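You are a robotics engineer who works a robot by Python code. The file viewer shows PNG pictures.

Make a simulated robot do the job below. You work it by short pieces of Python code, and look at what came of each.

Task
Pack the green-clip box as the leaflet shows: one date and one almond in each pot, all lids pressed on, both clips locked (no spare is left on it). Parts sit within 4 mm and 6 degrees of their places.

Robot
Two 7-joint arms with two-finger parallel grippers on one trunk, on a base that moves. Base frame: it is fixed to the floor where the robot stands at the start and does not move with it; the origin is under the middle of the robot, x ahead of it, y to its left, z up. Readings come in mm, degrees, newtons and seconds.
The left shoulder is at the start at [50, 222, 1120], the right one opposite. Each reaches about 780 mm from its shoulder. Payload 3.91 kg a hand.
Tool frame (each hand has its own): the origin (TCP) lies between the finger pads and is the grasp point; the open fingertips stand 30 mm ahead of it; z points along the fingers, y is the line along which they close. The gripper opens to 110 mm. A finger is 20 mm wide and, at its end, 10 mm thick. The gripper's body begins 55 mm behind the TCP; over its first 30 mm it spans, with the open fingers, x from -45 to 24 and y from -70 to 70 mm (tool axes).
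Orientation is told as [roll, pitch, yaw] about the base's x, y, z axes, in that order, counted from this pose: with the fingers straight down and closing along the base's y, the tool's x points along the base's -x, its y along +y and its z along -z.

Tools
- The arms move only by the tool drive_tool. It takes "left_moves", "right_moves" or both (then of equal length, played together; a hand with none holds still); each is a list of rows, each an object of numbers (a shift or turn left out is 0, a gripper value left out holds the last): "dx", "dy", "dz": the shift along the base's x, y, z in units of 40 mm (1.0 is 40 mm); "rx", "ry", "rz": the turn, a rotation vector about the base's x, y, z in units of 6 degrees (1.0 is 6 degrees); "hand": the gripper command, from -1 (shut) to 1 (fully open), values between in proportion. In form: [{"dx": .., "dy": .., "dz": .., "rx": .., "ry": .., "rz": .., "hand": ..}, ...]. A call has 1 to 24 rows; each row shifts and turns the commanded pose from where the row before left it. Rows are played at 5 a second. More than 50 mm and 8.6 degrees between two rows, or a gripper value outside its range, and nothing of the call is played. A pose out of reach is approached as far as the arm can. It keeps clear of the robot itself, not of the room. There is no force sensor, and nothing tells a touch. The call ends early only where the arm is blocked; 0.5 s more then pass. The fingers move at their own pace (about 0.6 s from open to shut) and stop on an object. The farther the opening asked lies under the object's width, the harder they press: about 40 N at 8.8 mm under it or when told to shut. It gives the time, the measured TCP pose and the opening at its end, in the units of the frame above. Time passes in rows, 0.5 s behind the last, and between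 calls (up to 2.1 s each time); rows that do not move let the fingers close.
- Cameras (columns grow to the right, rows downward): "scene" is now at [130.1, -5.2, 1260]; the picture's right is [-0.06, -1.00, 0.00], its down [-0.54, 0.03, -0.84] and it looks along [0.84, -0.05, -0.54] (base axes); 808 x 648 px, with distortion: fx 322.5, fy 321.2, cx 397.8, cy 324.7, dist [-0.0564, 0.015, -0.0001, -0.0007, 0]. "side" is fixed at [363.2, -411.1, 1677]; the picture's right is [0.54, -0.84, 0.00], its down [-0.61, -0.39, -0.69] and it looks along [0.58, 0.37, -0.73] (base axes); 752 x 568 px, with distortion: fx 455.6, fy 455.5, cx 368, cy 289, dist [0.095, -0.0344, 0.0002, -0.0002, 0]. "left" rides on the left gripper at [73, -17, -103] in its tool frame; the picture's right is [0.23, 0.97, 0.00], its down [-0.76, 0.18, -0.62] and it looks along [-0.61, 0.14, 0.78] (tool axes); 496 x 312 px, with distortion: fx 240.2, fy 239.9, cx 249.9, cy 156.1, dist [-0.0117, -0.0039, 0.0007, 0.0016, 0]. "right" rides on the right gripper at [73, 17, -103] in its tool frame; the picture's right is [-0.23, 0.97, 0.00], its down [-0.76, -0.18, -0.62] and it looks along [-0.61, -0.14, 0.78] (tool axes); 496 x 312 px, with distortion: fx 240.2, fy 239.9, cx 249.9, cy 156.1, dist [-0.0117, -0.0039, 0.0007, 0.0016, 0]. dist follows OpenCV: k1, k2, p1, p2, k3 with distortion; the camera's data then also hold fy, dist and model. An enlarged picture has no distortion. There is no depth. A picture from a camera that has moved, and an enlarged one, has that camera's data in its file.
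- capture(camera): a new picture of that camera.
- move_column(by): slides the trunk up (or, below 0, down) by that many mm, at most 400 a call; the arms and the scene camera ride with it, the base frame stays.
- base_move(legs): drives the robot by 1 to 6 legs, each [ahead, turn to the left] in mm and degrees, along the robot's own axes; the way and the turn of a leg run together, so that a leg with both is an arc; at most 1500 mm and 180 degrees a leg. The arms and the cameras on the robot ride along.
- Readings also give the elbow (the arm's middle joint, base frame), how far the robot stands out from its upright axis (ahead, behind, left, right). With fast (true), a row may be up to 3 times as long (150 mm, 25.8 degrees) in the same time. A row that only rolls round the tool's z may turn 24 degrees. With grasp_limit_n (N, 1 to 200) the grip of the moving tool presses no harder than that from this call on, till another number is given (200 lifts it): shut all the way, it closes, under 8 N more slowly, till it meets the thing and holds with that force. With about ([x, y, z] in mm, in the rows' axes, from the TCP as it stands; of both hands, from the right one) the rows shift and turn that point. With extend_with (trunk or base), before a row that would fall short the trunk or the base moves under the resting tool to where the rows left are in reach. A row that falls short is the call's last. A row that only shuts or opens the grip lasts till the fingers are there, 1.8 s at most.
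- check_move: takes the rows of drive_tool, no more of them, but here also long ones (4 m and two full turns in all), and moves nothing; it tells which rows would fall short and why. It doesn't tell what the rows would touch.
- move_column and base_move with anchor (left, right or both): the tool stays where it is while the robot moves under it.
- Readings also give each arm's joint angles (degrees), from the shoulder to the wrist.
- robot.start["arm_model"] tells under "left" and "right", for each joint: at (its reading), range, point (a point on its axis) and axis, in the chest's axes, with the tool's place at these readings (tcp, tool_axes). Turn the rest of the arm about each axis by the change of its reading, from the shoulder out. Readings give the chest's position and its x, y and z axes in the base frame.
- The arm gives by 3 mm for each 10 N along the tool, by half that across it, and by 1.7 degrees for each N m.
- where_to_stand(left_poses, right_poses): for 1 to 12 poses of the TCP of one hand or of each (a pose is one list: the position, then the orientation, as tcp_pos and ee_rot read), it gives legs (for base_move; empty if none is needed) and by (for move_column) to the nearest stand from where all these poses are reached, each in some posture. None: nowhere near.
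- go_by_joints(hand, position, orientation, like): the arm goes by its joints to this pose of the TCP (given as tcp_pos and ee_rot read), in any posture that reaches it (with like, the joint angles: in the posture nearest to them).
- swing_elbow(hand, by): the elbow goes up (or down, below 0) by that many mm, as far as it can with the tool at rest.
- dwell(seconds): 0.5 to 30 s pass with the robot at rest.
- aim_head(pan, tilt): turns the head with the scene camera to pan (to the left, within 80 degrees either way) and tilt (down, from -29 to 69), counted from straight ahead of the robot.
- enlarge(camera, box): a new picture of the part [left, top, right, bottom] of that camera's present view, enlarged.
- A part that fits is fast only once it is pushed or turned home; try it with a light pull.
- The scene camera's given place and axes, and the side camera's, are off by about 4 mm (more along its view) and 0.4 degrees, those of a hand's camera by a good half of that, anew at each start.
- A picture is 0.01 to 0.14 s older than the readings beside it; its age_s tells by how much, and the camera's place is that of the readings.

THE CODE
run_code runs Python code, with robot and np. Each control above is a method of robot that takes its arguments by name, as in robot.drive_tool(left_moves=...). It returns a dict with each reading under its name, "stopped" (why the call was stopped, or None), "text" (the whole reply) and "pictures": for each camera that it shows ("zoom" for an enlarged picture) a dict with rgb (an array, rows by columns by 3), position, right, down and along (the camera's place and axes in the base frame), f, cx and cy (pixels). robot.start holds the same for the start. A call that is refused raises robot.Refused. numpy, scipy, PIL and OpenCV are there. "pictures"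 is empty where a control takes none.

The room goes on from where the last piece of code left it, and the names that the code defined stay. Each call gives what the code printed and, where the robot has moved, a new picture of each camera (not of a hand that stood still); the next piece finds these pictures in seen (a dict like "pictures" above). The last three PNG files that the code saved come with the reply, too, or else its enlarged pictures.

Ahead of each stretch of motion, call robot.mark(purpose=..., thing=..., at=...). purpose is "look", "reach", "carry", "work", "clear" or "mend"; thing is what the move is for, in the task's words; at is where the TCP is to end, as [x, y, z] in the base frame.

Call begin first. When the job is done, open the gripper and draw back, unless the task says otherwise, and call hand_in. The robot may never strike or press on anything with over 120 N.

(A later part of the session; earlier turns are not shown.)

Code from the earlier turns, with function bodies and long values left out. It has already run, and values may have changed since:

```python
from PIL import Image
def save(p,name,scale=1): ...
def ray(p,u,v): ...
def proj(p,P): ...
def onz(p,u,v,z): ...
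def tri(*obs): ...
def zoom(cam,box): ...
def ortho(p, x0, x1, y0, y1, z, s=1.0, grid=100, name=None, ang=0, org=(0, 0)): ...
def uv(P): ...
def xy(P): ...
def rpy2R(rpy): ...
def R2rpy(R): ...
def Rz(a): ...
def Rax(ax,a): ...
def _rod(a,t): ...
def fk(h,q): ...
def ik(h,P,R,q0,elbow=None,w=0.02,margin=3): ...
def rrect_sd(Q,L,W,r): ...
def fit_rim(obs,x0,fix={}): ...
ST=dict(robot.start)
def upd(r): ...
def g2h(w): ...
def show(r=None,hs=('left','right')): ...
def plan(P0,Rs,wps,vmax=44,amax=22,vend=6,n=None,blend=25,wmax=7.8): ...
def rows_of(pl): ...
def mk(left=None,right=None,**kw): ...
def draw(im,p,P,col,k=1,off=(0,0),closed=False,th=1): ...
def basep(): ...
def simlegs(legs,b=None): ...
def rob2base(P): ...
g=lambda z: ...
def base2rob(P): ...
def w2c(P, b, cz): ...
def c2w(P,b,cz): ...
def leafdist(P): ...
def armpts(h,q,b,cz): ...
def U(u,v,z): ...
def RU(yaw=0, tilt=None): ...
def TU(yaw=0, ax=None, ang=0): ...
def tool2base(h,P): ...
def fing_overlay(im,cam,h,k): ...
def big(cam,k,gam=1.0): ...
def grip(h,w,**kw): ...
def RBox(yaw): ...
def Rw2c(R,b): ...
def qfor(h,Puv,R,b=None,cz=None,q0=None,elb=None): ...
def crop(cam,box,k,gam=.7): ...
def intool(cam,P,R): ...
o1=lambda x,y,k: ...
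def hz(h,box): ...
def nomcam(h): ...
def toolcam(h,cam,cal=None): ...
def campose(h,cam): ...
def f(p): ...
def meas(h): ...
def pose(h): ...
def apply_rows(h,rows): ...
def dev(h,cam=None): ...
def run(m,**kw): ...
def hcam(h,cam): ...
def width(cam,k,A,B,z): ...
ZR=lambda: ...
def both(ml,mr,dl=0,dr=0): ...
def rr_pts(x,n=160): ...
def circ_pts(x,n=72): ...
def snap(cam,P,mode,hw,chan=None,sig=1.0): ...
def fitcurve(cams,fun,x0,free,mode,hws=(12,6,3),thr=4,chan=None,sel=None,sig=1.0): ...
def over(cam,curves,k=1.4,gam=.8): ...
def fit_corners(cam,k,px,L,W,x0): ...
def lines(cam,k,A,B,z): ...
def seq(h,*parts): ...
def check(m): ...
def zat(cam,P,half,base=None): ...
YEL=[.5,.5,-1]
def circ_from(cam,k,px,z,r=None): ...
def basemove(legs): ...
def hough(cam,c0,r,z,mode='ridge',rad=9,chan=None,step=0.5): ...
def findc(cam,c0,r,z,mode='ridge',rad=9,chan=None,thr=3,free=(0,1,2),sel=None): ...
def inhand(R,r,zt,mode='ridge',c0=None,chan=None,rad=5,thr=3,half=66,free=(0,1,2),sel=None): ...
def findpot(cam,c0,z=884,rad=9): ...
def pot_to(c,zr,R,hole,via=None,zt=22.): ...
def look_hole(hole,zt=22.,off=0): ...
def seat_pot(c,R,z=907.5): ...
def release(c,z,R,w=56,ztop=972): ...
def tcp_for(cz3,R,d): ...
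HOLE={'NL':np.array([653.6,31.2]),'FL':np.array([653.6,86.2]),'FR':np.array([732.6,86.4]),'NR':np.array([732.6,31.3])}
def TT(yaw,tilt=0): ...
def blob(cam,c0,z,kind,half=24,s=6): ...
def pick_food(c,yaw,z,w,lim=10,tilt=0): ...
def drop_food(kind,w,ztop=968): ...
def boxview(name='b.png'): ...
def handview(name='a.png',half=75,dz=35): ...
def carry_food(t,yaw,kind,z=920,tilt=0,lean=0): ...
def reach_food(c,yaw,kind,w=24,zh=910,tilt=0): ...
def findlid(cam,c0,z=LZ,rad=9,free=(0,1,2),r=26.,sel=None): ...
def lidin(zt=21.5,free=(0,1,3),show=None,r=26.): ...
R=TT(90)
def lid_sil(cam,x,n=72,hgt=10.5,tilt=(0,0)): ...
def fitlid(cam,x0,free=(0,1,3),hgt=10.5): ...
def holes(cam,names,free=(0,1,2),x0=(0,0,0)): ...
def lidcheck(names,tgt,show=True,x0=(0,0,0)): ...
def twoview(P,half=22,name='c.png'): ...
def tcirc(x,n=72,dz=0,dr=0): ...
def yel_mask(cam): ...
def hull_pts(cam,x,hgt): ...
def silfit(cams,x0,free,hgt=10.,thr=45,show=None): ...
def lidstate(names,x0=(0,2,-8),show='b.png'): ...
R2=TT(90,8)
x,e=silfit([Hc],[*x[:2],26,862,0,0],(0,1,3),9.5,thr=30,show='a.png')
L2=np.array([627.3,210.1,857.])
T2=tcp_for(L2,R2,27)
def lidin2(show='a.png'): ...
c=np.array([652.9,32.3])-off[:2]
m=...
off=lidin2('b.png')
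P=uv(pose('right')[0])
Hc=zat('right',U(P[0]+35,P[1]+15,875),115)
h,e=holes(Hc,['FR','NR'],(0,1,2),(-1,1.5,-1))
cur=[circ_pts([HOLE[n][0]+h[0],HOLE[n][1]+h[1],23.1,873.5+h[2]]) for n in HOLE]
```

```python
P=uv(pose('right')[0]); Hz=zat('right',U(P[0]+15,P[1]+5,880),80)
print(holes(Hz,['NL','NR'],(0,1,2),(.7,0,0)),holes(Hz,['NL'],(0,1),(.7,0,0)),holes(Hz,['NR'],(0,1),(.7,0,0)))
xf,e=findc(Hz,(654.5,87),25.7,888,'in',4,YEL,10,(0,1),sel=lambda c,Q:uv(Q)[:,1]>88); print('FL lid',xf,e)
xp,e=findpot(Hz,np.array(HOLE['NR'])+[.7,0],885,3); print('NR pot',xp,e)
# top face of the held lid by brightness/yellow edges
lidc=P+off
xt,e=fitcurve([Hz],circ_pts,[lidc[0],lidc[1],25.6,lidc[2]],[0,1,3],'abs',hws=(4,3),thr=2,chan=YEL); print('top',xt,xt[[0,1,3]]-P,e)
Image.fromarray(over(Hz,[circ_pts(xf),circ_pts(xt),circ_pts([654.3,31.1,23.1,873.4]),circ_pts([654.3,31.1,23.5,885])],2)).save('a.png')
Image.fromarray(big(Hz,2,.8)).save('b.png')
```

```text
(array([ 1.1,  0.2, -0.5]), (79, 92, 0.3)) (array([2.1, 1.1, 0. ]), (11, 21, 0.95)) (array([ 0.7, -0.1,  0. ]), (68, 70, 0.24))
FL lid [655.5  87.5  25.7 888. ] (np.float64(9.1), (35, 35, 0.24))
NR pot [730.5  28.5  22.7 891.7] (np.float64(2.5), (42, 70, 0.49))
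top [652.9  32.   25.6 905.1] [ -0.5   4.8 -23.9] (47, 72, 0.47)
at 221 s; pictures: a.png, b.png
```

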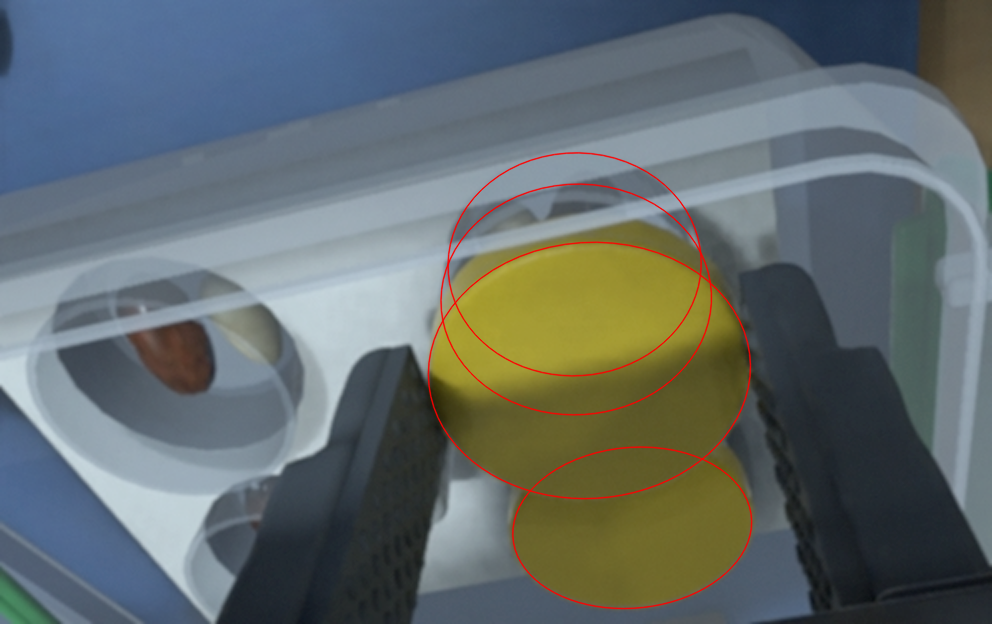

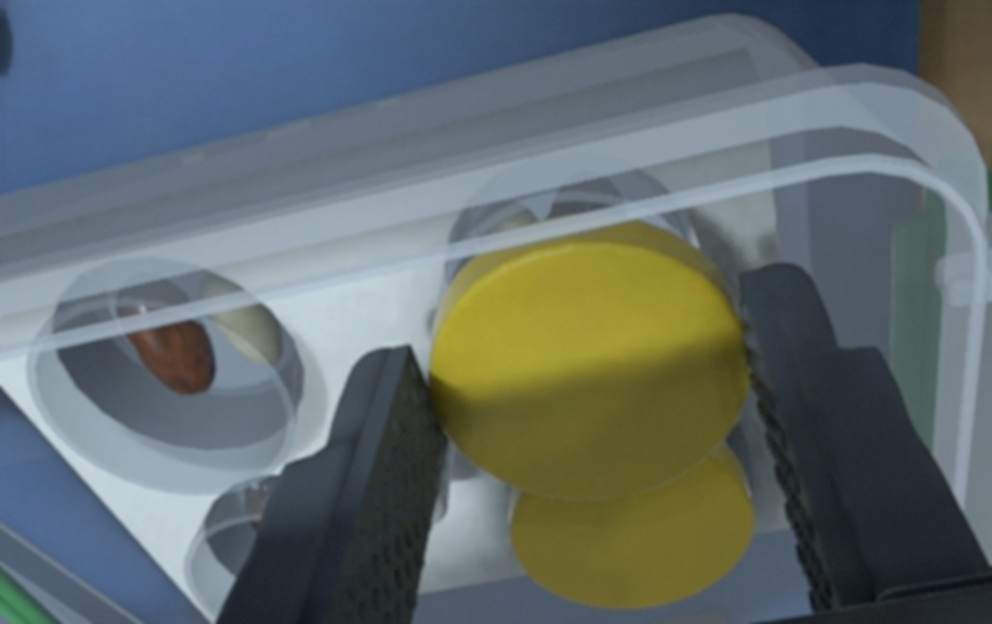

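```python
c=np.array([655.4,26.8])
r=run(seq('right',[(U(*c,924),R2,None,7),(U(*c,915),R2,None,4),dict(vend=3)]))
twoview(U(657,34,885),26,'a.png')
robot.mark(purpose='work',thing='pot lid',at=U(*c,912).tolist())
r=run(seq('right',[(U(*c,912.5),R2,None,4),(U(c[0]+2.6,c[1]+.6,900),R2,None,4),dict(vend=2)]))
twoview(U(657,34,885),26,'b.png')
P=uv(pose('right')[0]); Hz=zat('right',U(P[0]+15,P[1]+5,870),80); Image.fromarray(big(Hz,2,.8)).save('c.png')
print(holes(Hz,['NR'],(0,1,2),(3,0,-12)))
```

```text
t 222.3 chest 1243.4 base [646.6, -598.4, 117.3]
  right cmd [655.4  26.8 915. ] dev [-1.2 -0.7  1.4] [ 0.1  0.3 -0.1] w 51.3 q [77.7, 48.5, -100.6, 101.4, -110.8, 73.0, -84.1] elb [ 926.4   -2.5 1197.3]
t 223.3 chest 1243.4 base [646.6, -598.4, 117.3]
  right cmd [658.   27.4 900. ] dev [-5.  -3.5 12.3] [0.6 0.5 0.2] w 51.5 q [77.1, 48.4, -100.6, 101.3, -111.9, 72.3, -83.8] elb [ 928.4   -6.2 1192.6]
(array([  3.8,   1.3, -12.6]), (63, 64, 0.3))
at 225 s; pictures: scene, right, side, a.png, b.png, c.png
```

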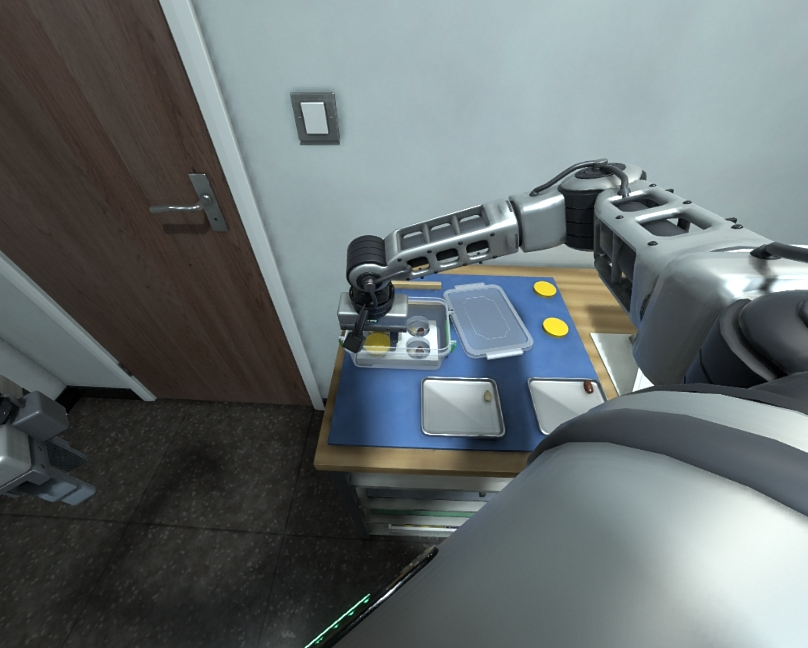

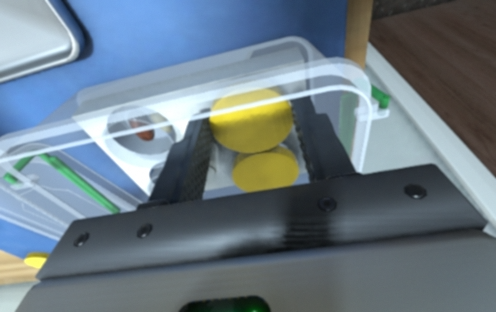

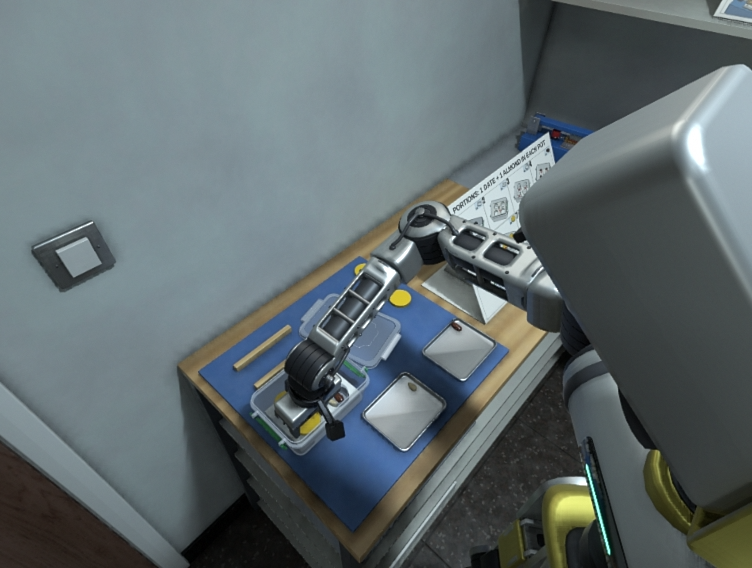

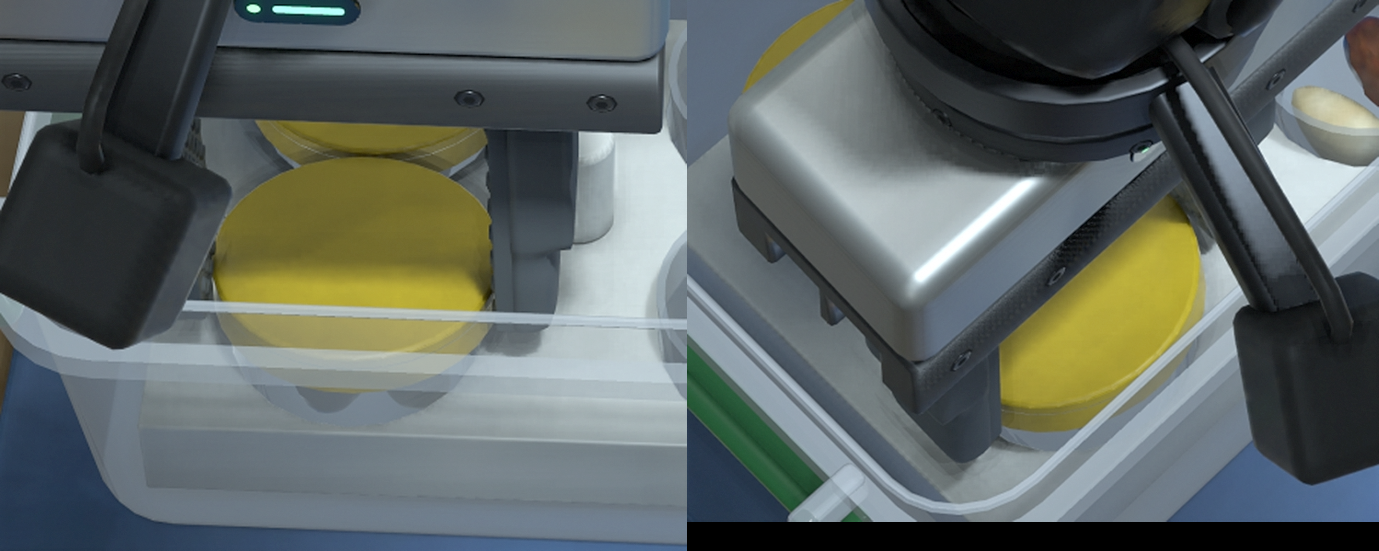

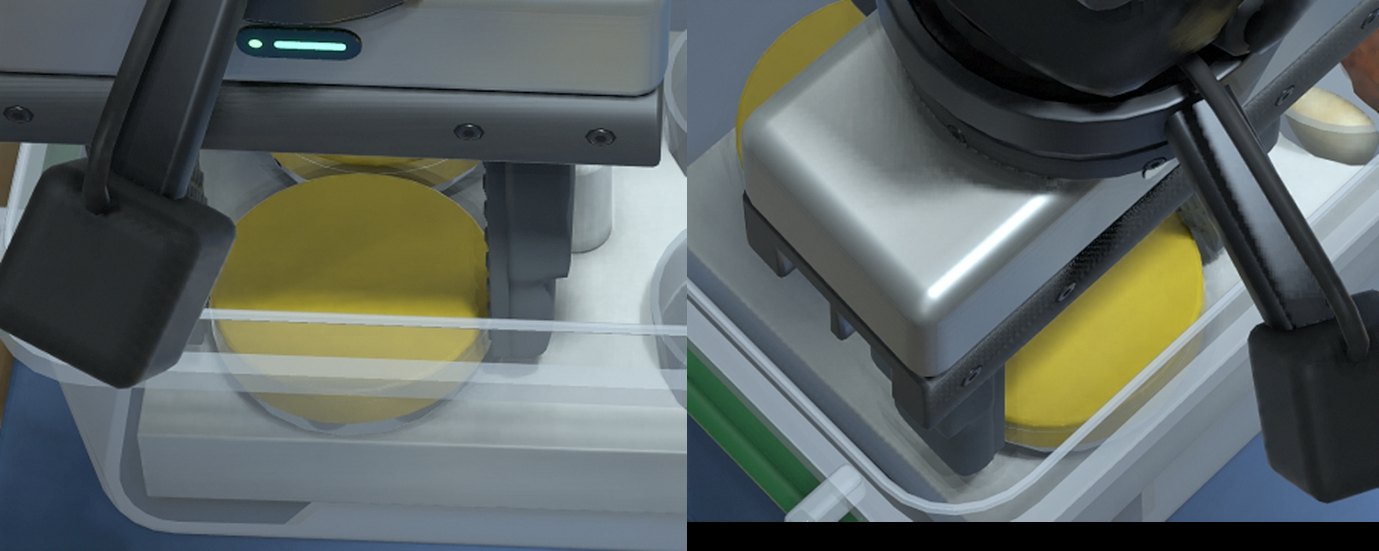

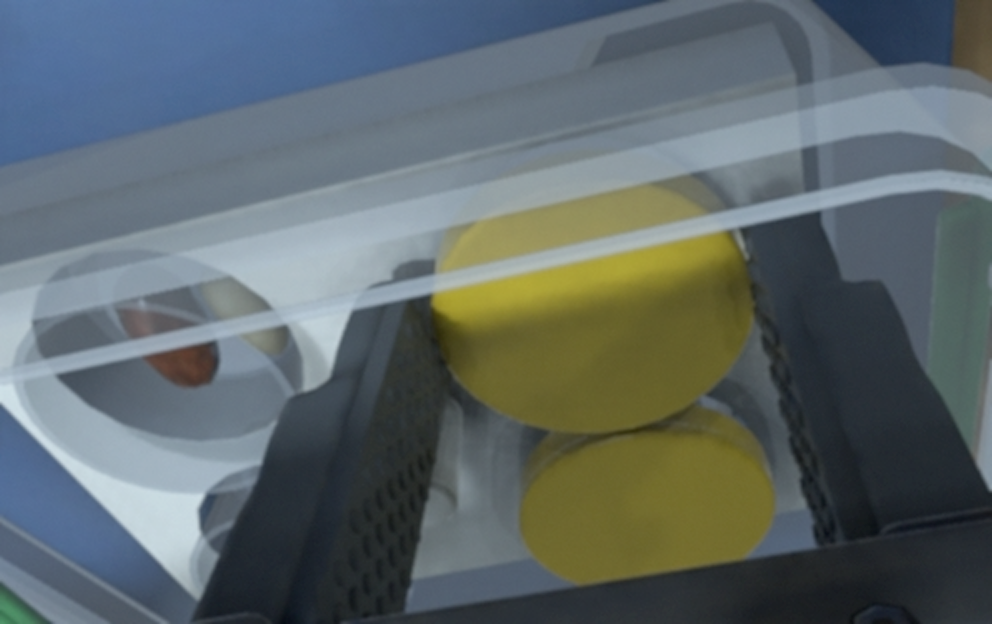

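```python
r=run(seq('right',[(U(c[0],c[1]-.3,913),R2,None,7),(U(c[0],c[1]-.3,921),R2,None,4)]))
twoview(U(657,34,885),26,'b.png')
P=uv(pose('right')[0]); Hz=zat('right',U(P[0]+15,P[1]+5,880),80); Image.fromarray(big(Hz,2,.8)).save('c.png')
print(holes(Hz,['NR'],(0,1,2),(.5,0,0)))
```

```text
t 227.7 chest 1243.1 base [646.6, -598.4, 117.3]
  right cmd [655.4  26.5 921. ] dev [-0.7 -0.9  0. ] [-0.1  0.2  0. ] w 51.4 q [78.1, 48.8, -100.0, 102.1, -110.3, 73.8, -84.1] elb [ 928.7   -3.8 1196.8]
(array([ 1.1,  2.3, -0.3]), (59, 61, 0.25))
at 228 s; pictures: scene, right, side, b.png, c.png
```

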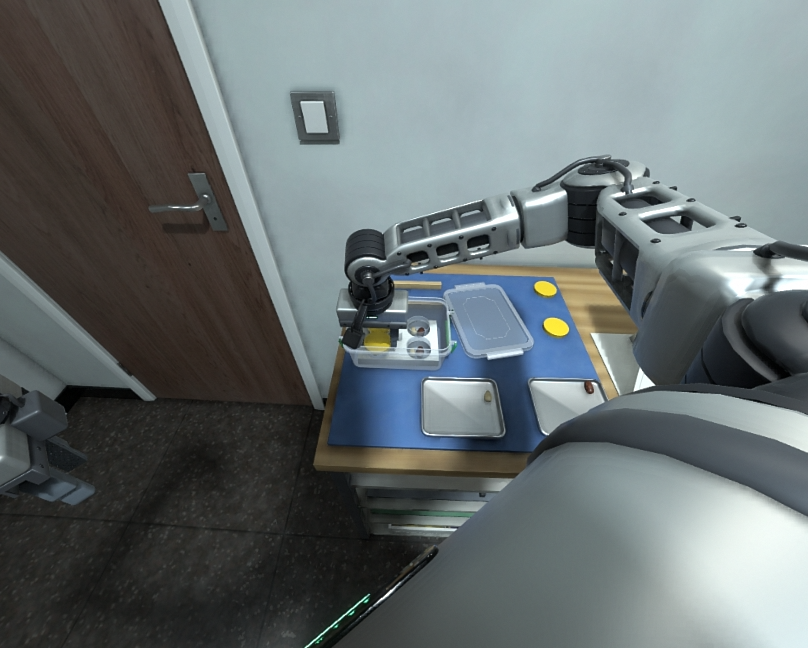

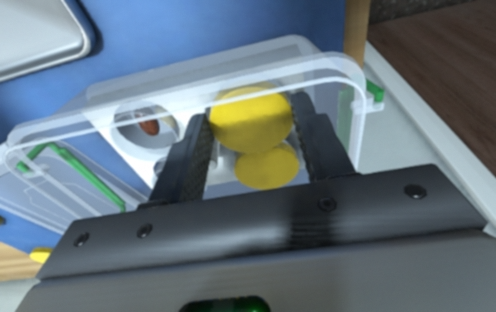

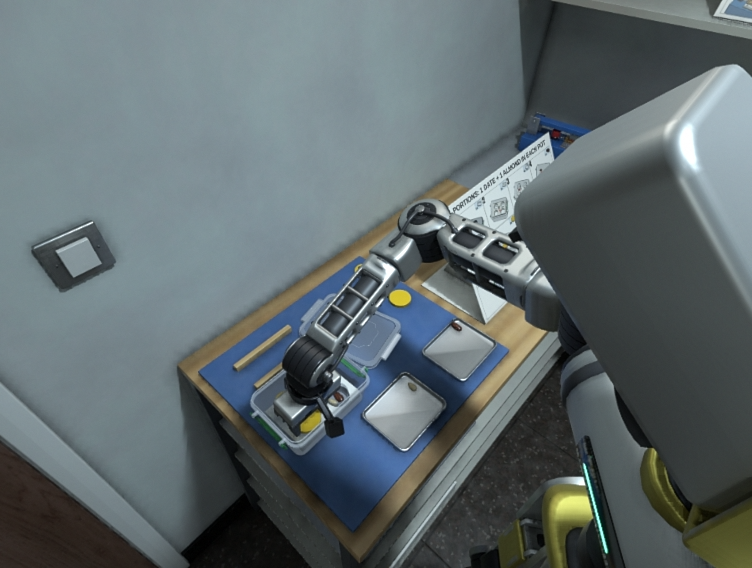

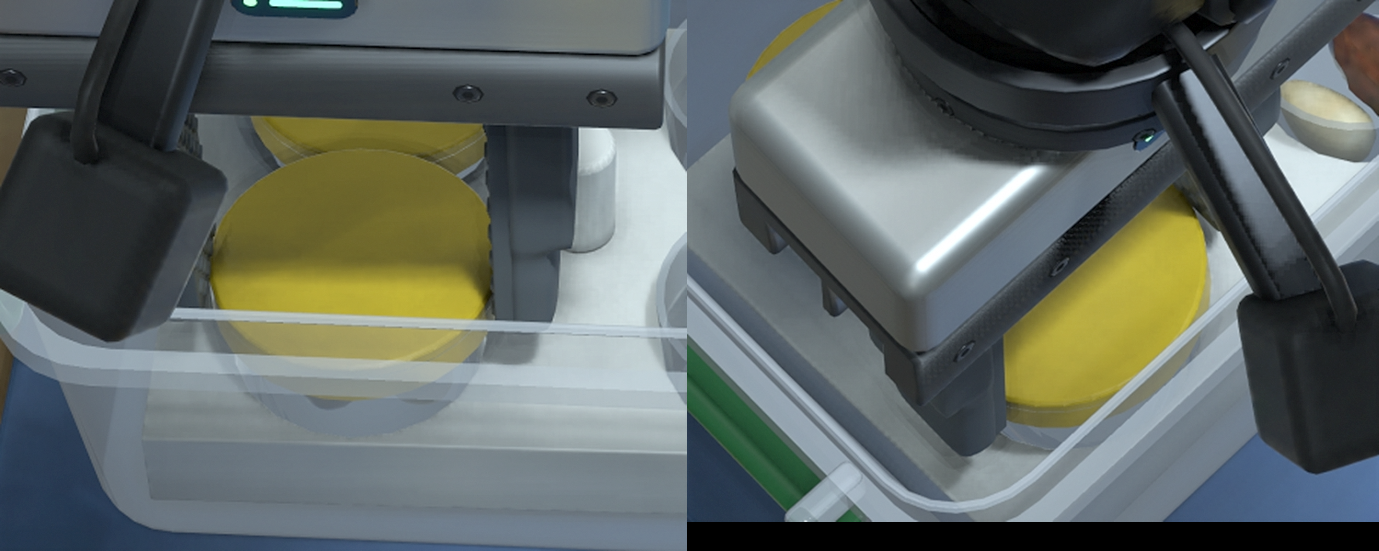

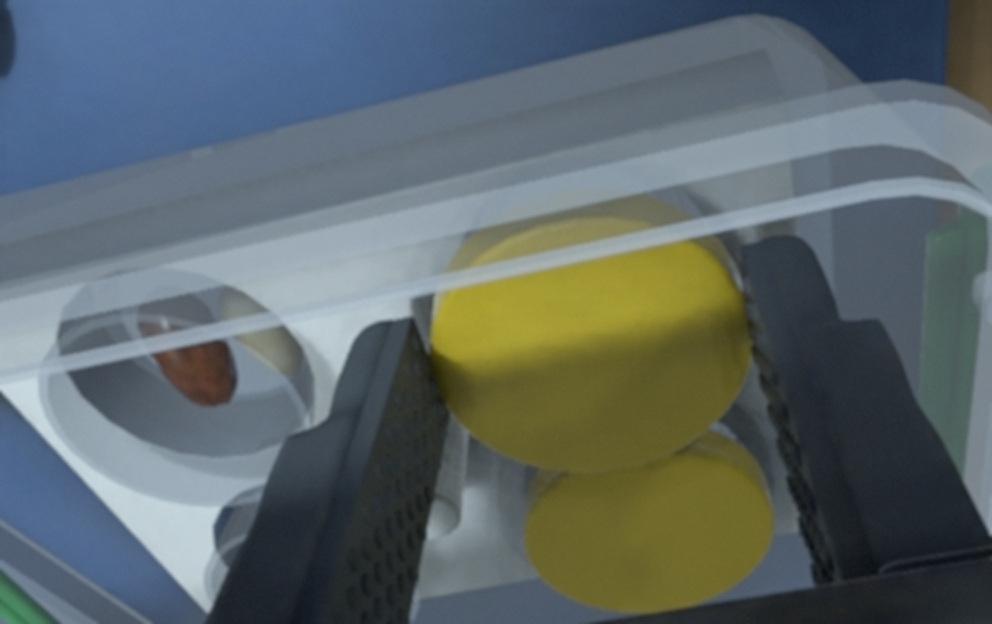

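```python
P=uv(pose('right')[0]); Hl=zat('right',U(P[0],P[1]+4,P[2]-27),66)
xt,e=fitcurve([Hl],tcirc,[P[0]-.5,P[1]+4,25.6,P[2]-24,3,0],[0,1,3,4],'abs',hws=(10,5,3),thr=3,chan=YEL); print(xt,e)
Image.fromarray(over(Hl,[tcirc(xt),tcirc(xt,72,10)],2)).save('a.png')
boxview()
Sd=zat('side',U(690,60,880),48); Image.fromarray(big(Sd,1.8,.8)).save('c.png')
```

```text
[655.1  31.8  25.6 896.8  -0.2   0. ] (58, 71, 0.48)
at 228 s; pictures: a.png, b.png, c.png
```

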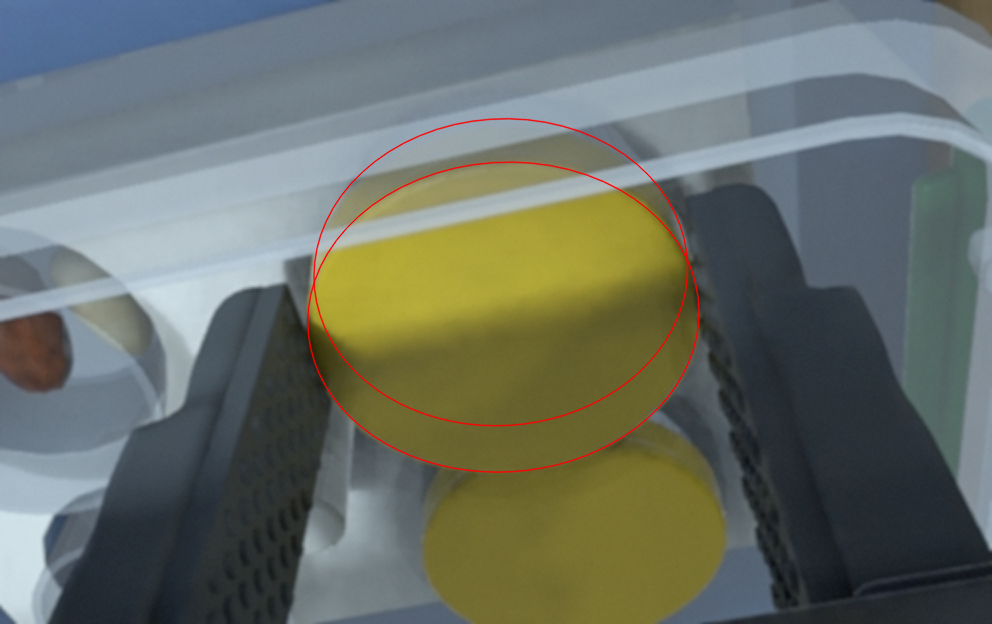

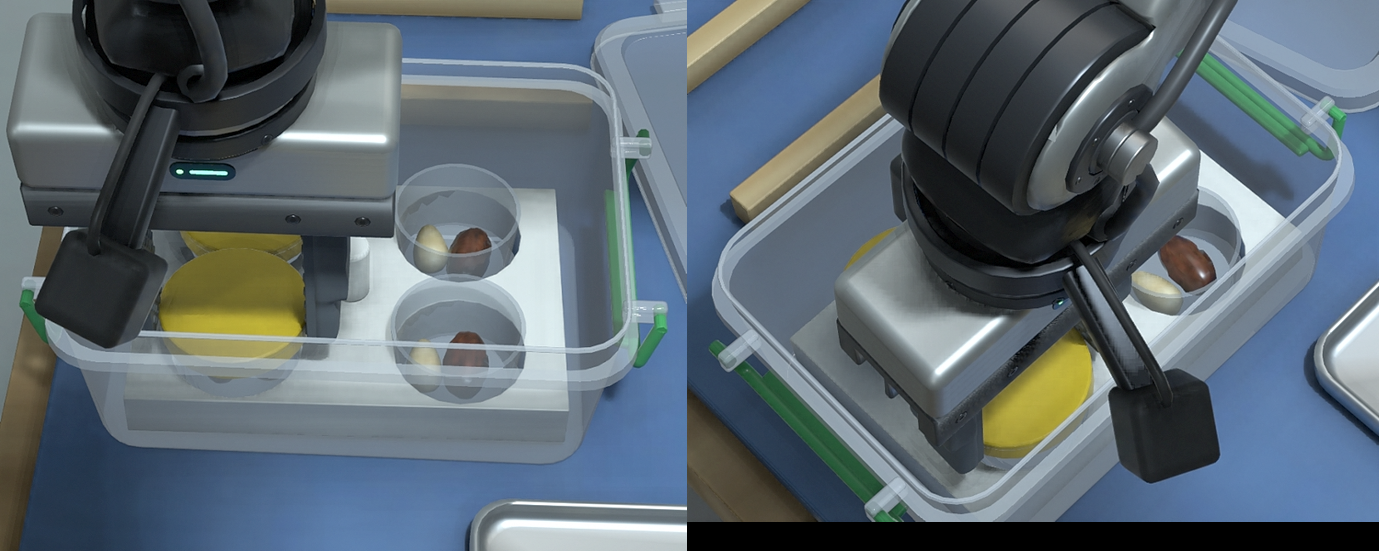

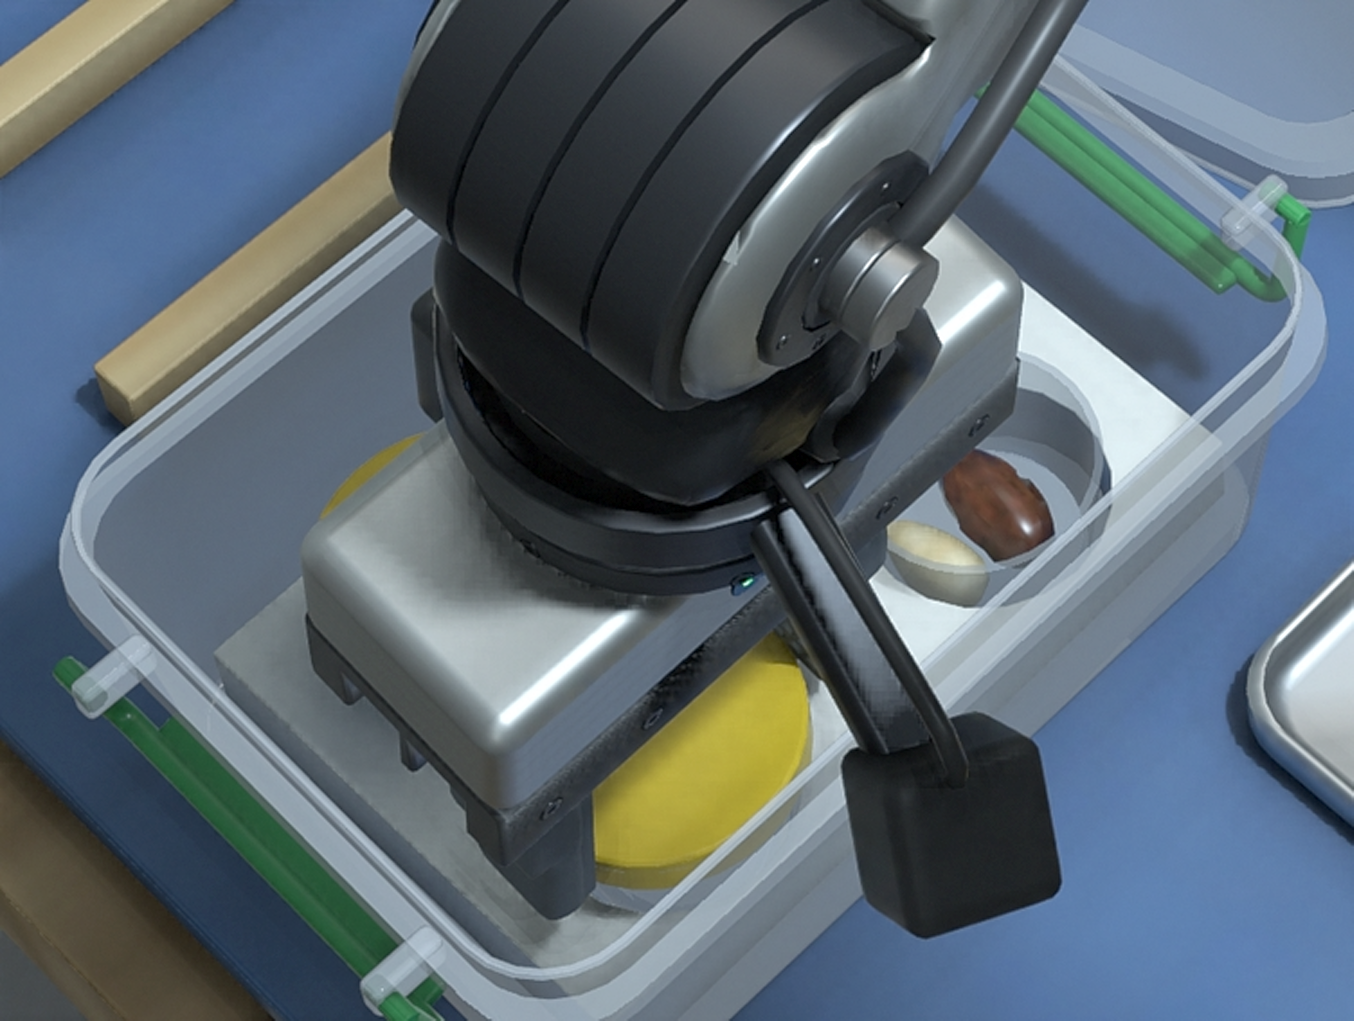

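```python
c=np.array([655.0,27.6])
robot.mark(purpose='work',thing='pot lid',at=U(*c,912).tolist())
r=run(seq('right',[(U(*c,911),R2,None,5),dict(vend=2)]))
robot.mark(purpose='clear',thing='pot lid',at=U(c[0],c[1]-4,972).tolist())
r=run(seq('right',('hand',58),[(U(c[0],c[1]-3,972),R2,58,34),dict(vend=24)]))
R3=TT(0,15); L3=np.array([1030.7,123.1,857.5]); T3=tcp_for(L3,R3,27)
b=basep(); cz=ST['chest position'][2]
for Pq,Rq in(((850,80,990),TT(45,11)),((T3[0]-15,T3[1],960),R3),(T3,R3)):
    q,e,el=qfor('right',np.array(Pq,float),Rq); W,A=armpts('right',q,b,cz); print(Pq,q,e,el,'leaf',leafdist(A).min().round(0))
m=seq('right',[(U(c[0]+25,c[1]+5,990),TT(82,8),66),(U(860,85,985),TT(40,12),66),(U(T3[0]-12,T3[1],945),R3,66),(U(T3[0]-4,T3[1],914),R3,66,30)]); check(m)
```

```text
t 228.5 chest 1243.6 base [646.6, -598.4, 117.3]
  right cmd [655.   27.6 911. ] dev [-1.1 -1.1  1.9] [-0.   0.3  0.1] w 51.4 q [77.2, 48.5, -100.3, 101.3, -111.2, 72.7, -84.2] elb [ 930.2   -3.2 1192.2]
t 230.2 chest 1242.7 base [646.6, -598.4, 117.3]
  right cmd [655.   24.6 972. ] dev [-0.2 -0.8  0.7] [ 0.1 -0.1  0.2] w 58.4 q [84.2, 50.7, -98.3, 106.4, -105.5, 79.7, -84.0] elb [ 937.3   -1.9 1218.4]
(850, 80, 990) [  85.   81.  -98.  112. -105.   83.  -64.] 0.0 [1080.  -66. 1235.] leaf 189.0
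(np.float64(1008.711885782232), np.float64(123.1), 960) [  82.   91. -101.   92. -102.   81.  -48.] 0.0 [1116. -101. 1237.] leaf 128.0
[1023.7  123.1  883.6] [  73.   86. -107.   84. -101.   66.  -48.] 0.0 [1100.  -84. 1225.] leaf 98.0
15 rows: every row is in reach
at 230 s; pictures: scene, right, side
```

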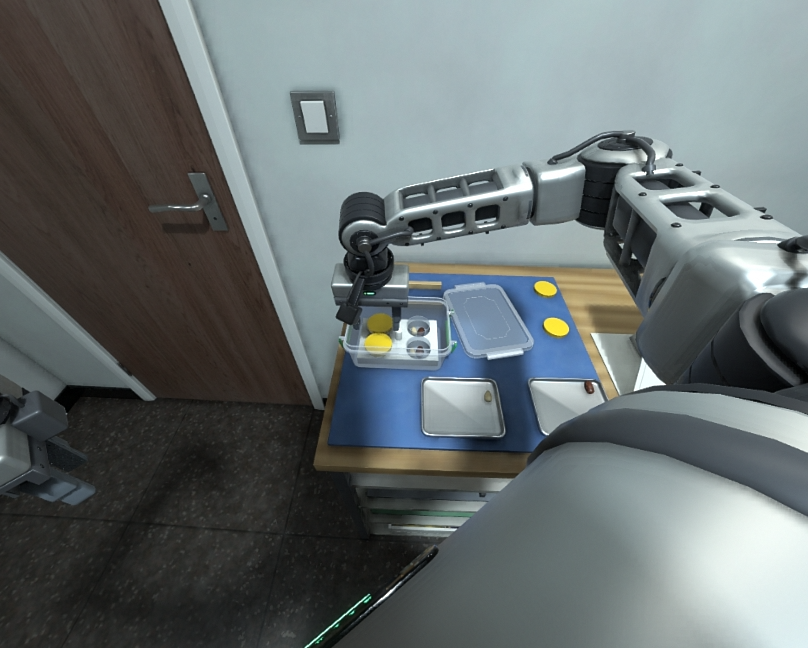

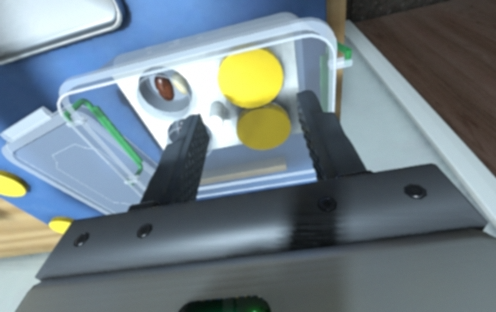

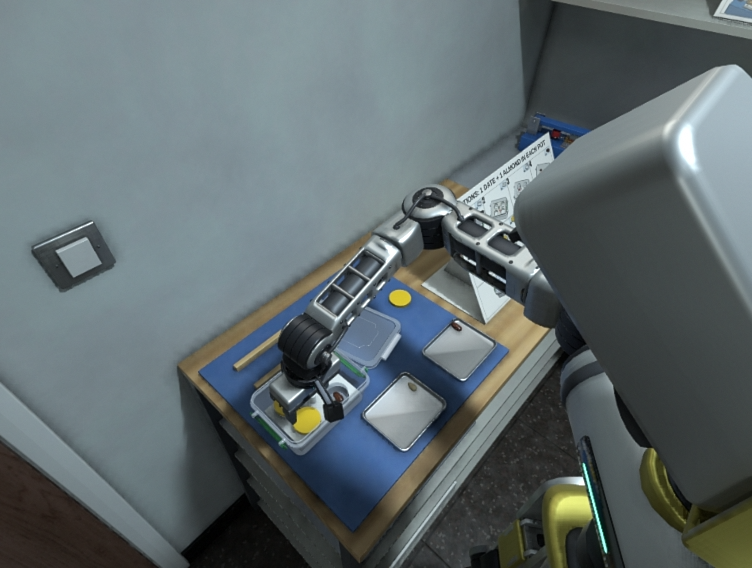

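```python
robot.mark(purpose='reach',thing='pot lid',at=U(*T3).tolist())
r=run(m)
Hc=zat('right',U(*L3),80); x,e=findlid(Hc,L3[:2],861.5,9); print(x,e)
x2,e=fitlid(Hc,[*x[:2],25.6,861.5],(0,1,3),9.5); print(x2,e)
Image.fromarray(over(Hc,[circ_pts(x)],2)).save('a.png')
boxview()
```

```text
t 233.6 chest 1242.7 base [646.6, -598.4, 117.3]
  right cmd [1019.7  123.1  914. ] dev [ 1.  -1.5 -0.4] [-0.1 -0.1 -0.1] w 66.5 q [71.4, 88.6, -99.2, 88.0, -102.0, 71.9, -47.9] elb [1106.9  -92.6 1229.8]
[1028.5  124.4   25.8  861.5] (np.float64(12.0), (72, 72, 0.24))
[1029.5  124.2   25.6  860.9] (63, 64, 0.25)
at 234 s; pictures: scene, right, side, a.png, b.png
```

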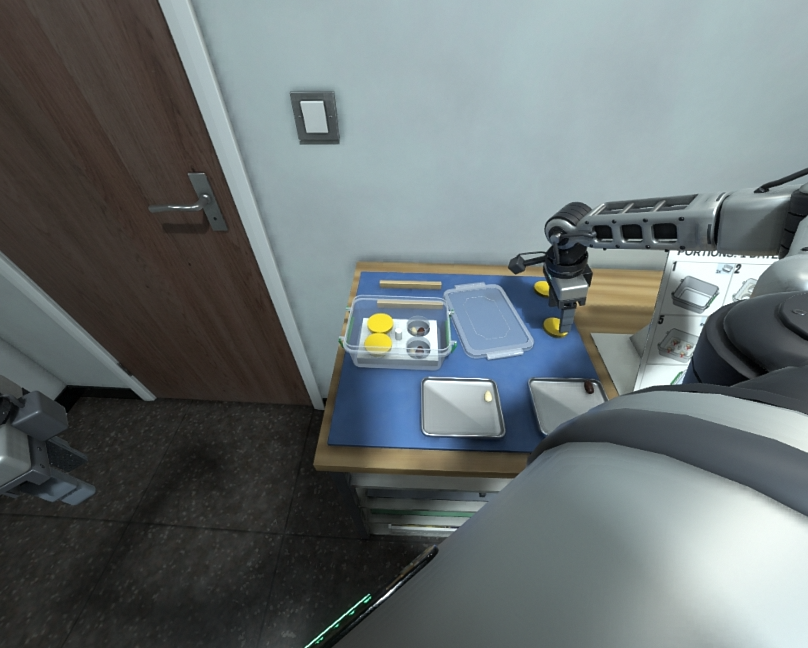

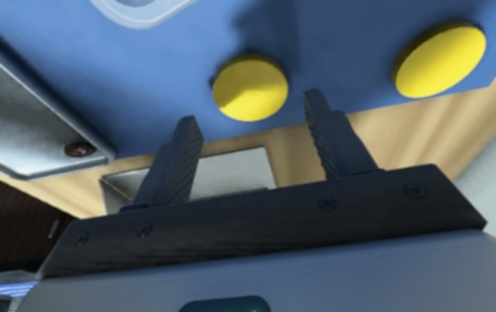

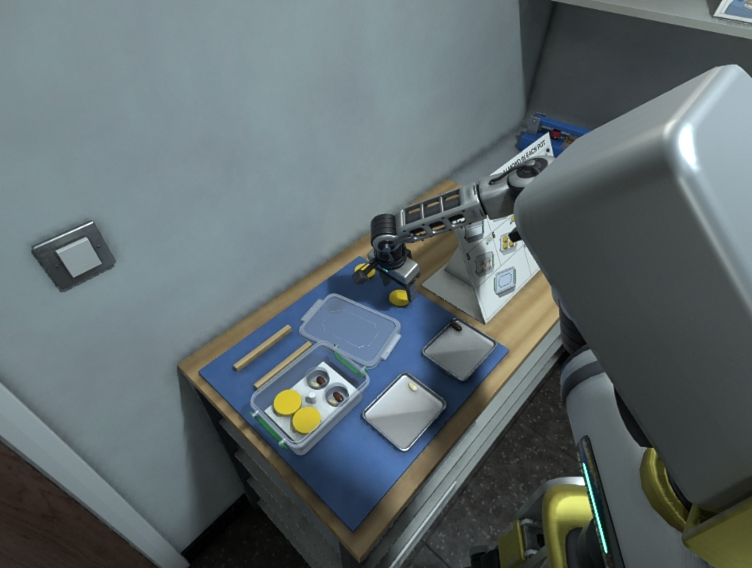

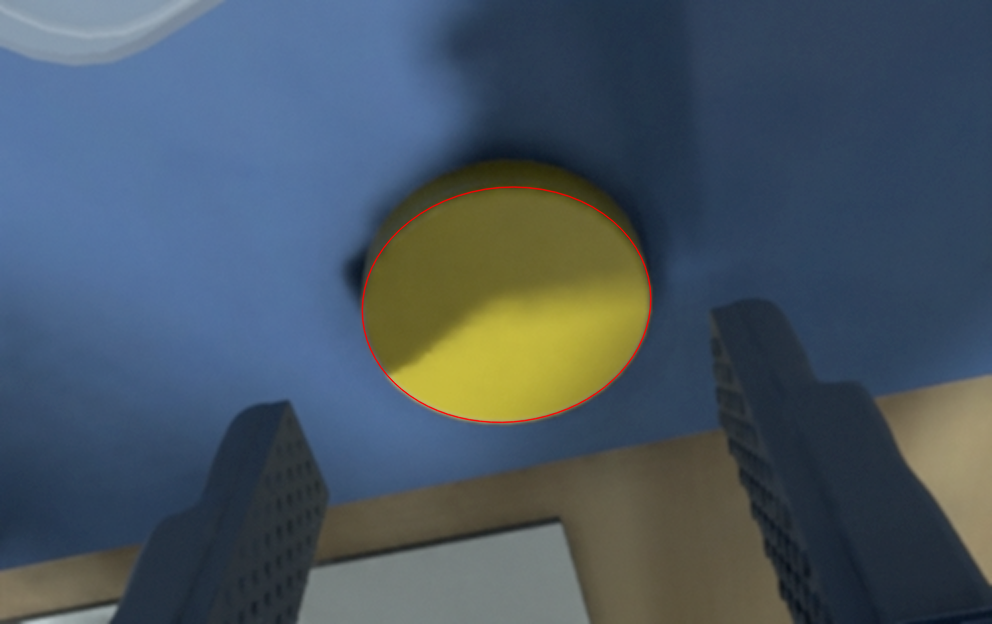

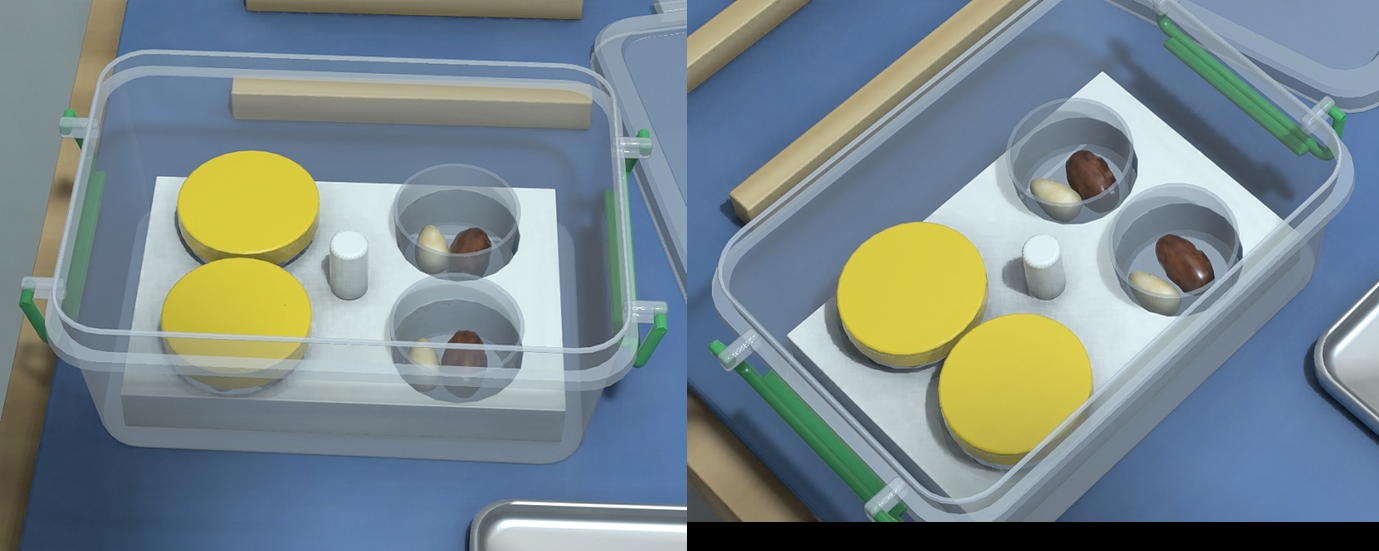

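```python
def survey(pots=('FR','NR'),lids=('FL','NL'),name='a.png'):
    out={}; ims=[]
    for cam in('scene','side'):
        C=zat(cam,U(697,61,880),42 if cam=='side' else 40); cur=[]; o=OFFS[cam]
        for n in pots:
            hh,e=findc(C,np.array(HOLE[n])+o[:2],23.1,873.5+o[2],'out',5,thr=8,free=(0,1)); pp,e2=findc(C,hh[:2]+[-1,0],22.9,885.5+o[2],'ridge',4,free=(0,1))
            print(cam,n,'hole',(hh[:2]-o[:2]-HOLE[n]).round(1),e[1],'pot-hole',(pp[:2]-hh[:2]).round(1),e2[1]); cur+=[circ_pts(hh),circ_pts(pp)]; out[cam,n]=(hh,pp)
        for n in lids:
            ll,e=findc(C,np.array(HOLE[n])+o[:2],25.7,888.5+o[2],'in',5,YEL,10,(0,1)); print(cam,n,'lid',(ll[:2]-o[:2]-HOLE[n]).round(1),e[1]); cur.append(circ_pts(ll)); out[cam,n]=ll
        ims.append(over(C,cur,900/C['rgb'].shape[1]))
    H=max(a.shape[0] for a in ims); Image.fromarray(np.hstack([np.pad(q,((0,H-q.shape[0]),(0,0),(0,0))) for q in ims])).save(name); return out
OFFS={'scene':np.array([4,2.5,-3.5]),'side':np.array([4,2.5,-3.5])}
S=survey()
for cam in('scene','side'):
    C=zat(cam,U(697,61,910),55); x,e=fitcurve([C],rr_pts,[697.5,62,0,187.5,134,18,924],[0,1,2],'ridge',hws=(10,5,3)); print(cam,'rim',x[:3]-[4,2.5,0],e)
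```

```text
scene FR hole [-0.6  2.8] (42, 72, 1.01) pot-hole [-0.5  2. ] (52, 68, 0.62)
scene NR hole [0.1 2.4] (41, 72, 0.95) pot-hole [-1.   1.7] (34, 65, 1.11)
scene FL lid [-0.6  1.6] (24, 72, 2.59)
scene NL lid [0.8 3.3] (27, 59, 1.37)
side FR hole [-0.7 -5.3] (46, 72, 0.81) pot-hole [-0.6  1.5] (49, 69, 0.61)
side NR hole [-0.5 -5.6] (40, 72, 1.03) pot-hole [1.4 0.3] (25, 56, 1.55)
side FL lid [-0.1 -6.4] (34, 72, 1.34)
side NL lid [ 0.5 -4.6] (35, 69, 1.07)
scene rim [692.2  59.1  -0.1] (101, 104, 0.28)
side rim [691.7  58.2   0. ] (55, 77, 0.66)
at 234 s; pictures: a.png
```

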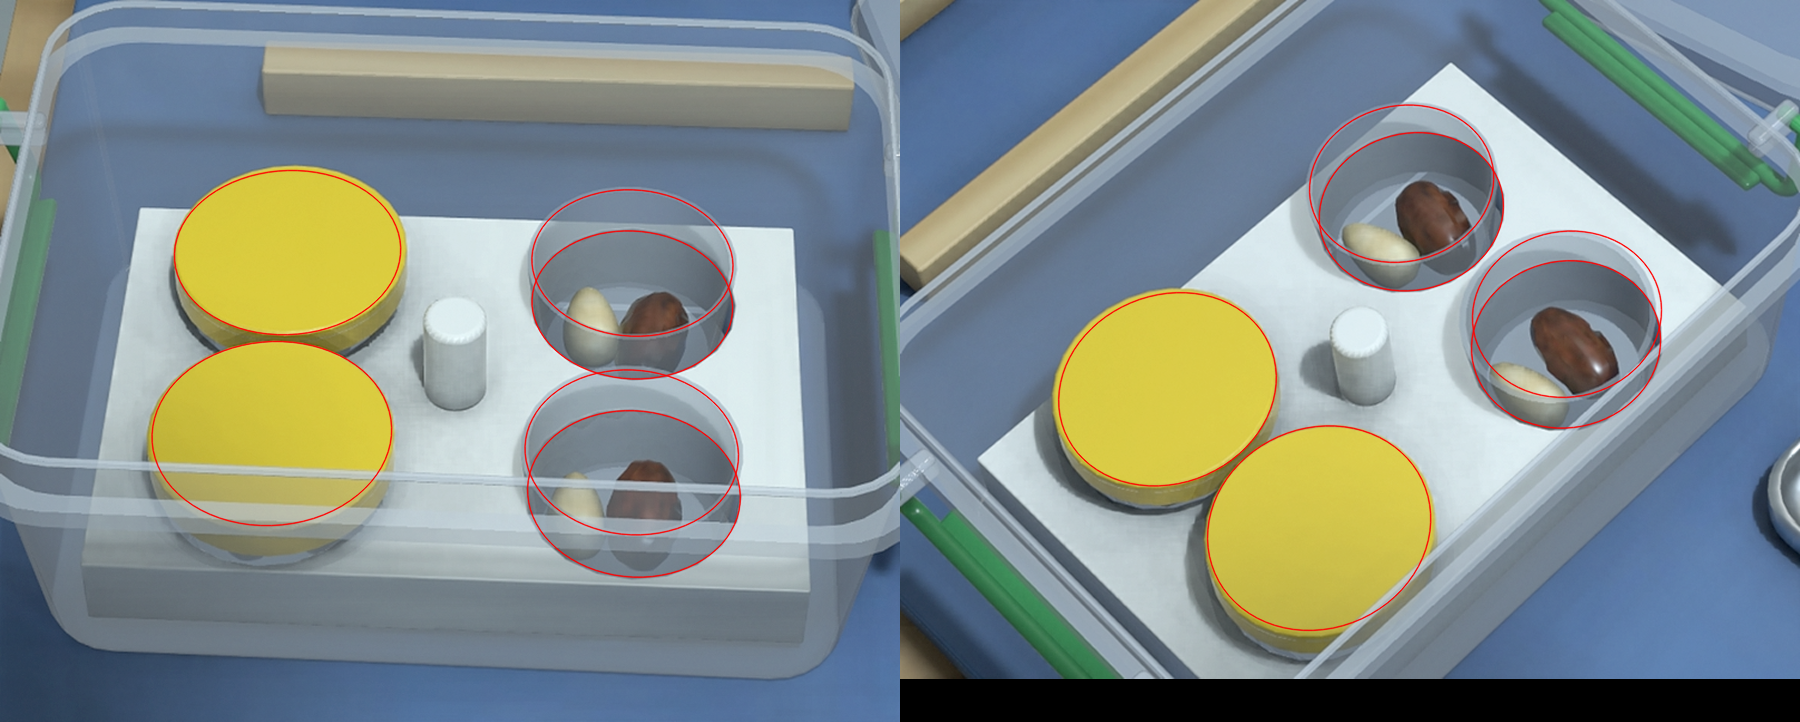

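```python
OFFS['side']=np.array([3.5,-5,-3.5])
res={}; ims=[]
for cam in('scene','side'):
    C=zat(cam,U(735,61,880),24); cur=[]; o=OFFS[cam]
    for n in('FR','NR'):
        h0,p0=S[cam,n]
        hh,e=fitcurve([C],circ_pts,[*h0[:2],23.6,h0[3]],[0,1,2],'out',hws=(10,5,3),thr=8)
        pp,e2=fitcurve([C],circ_pts,[p0[0]-.4,p0[1],23.4,p0[3]],[0,1,2],'ridge',hws=(8,5,3),thr=3)
        print(cam,n,'hole',hh.round(1),e,'pot',pp.round(1),e2,'d',(pp-hh)[:2].round(1)); cur+=[circ_pts(hh),circ_pts(pp)]; res[cam,n]=(C,hh,pp)
    ims.append(over(C,cur,900/C['rgb'].shape[1]))
H=max(a.shape[0] for a in ims); Image.fromarray(np.hstack([np.pad(q,((0,H-q.shape[0]),(0,0),(0,0))) for q in ims])).save('a.png')
for n in('FR','NR'):
    T=[uv(tri(*[(res[c,n][0],*proj(res[c,n][0],U(res[c,n][k][0],res[c,n][k][1],res[c,n][k][3]))[0]) for c in('scene','side')])[0]) for k in(1,2)]
    print(n,T[0],T[1],(T[1]-T[0]).round(1))
```

```text
scene FR hole [736.3  91.9  23.4 870. ] (67, 71, 0.46) pot [734.9  93.8  23.1 882. ] (48, 70, 0.58) d [-1.4  1.9]
scene NR hole [736.5  36.2  23.4 870. ] (64, 71, 0.48) pot [735.   38.5  23.3 882. ] (42, 67, 0.91) d [-1.5  2.3]
side FR hole [735.7  83.7  23.4 870. ] (67, 72, 0.47) pot [735.8  85.   23.7 882. ] (36, 71, 1.15) d [0.1 1.3]
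side NR hole [735.8  28.1  23.4 870. ] (60, 65, 0.42) pot [736.1  29.   23.5 882. ] (31, 69, 1.56) d [0.3 1. ]
FR [734.3  80.9 879.3] [733.1  80.4 894. ] [-1.2 -0.5 14.6]
NR [734.4  26.  879.4] [732.9  24.7 895.7] [-1.5 -1.3 16.3]
at 234 s; pictures: a.png
```

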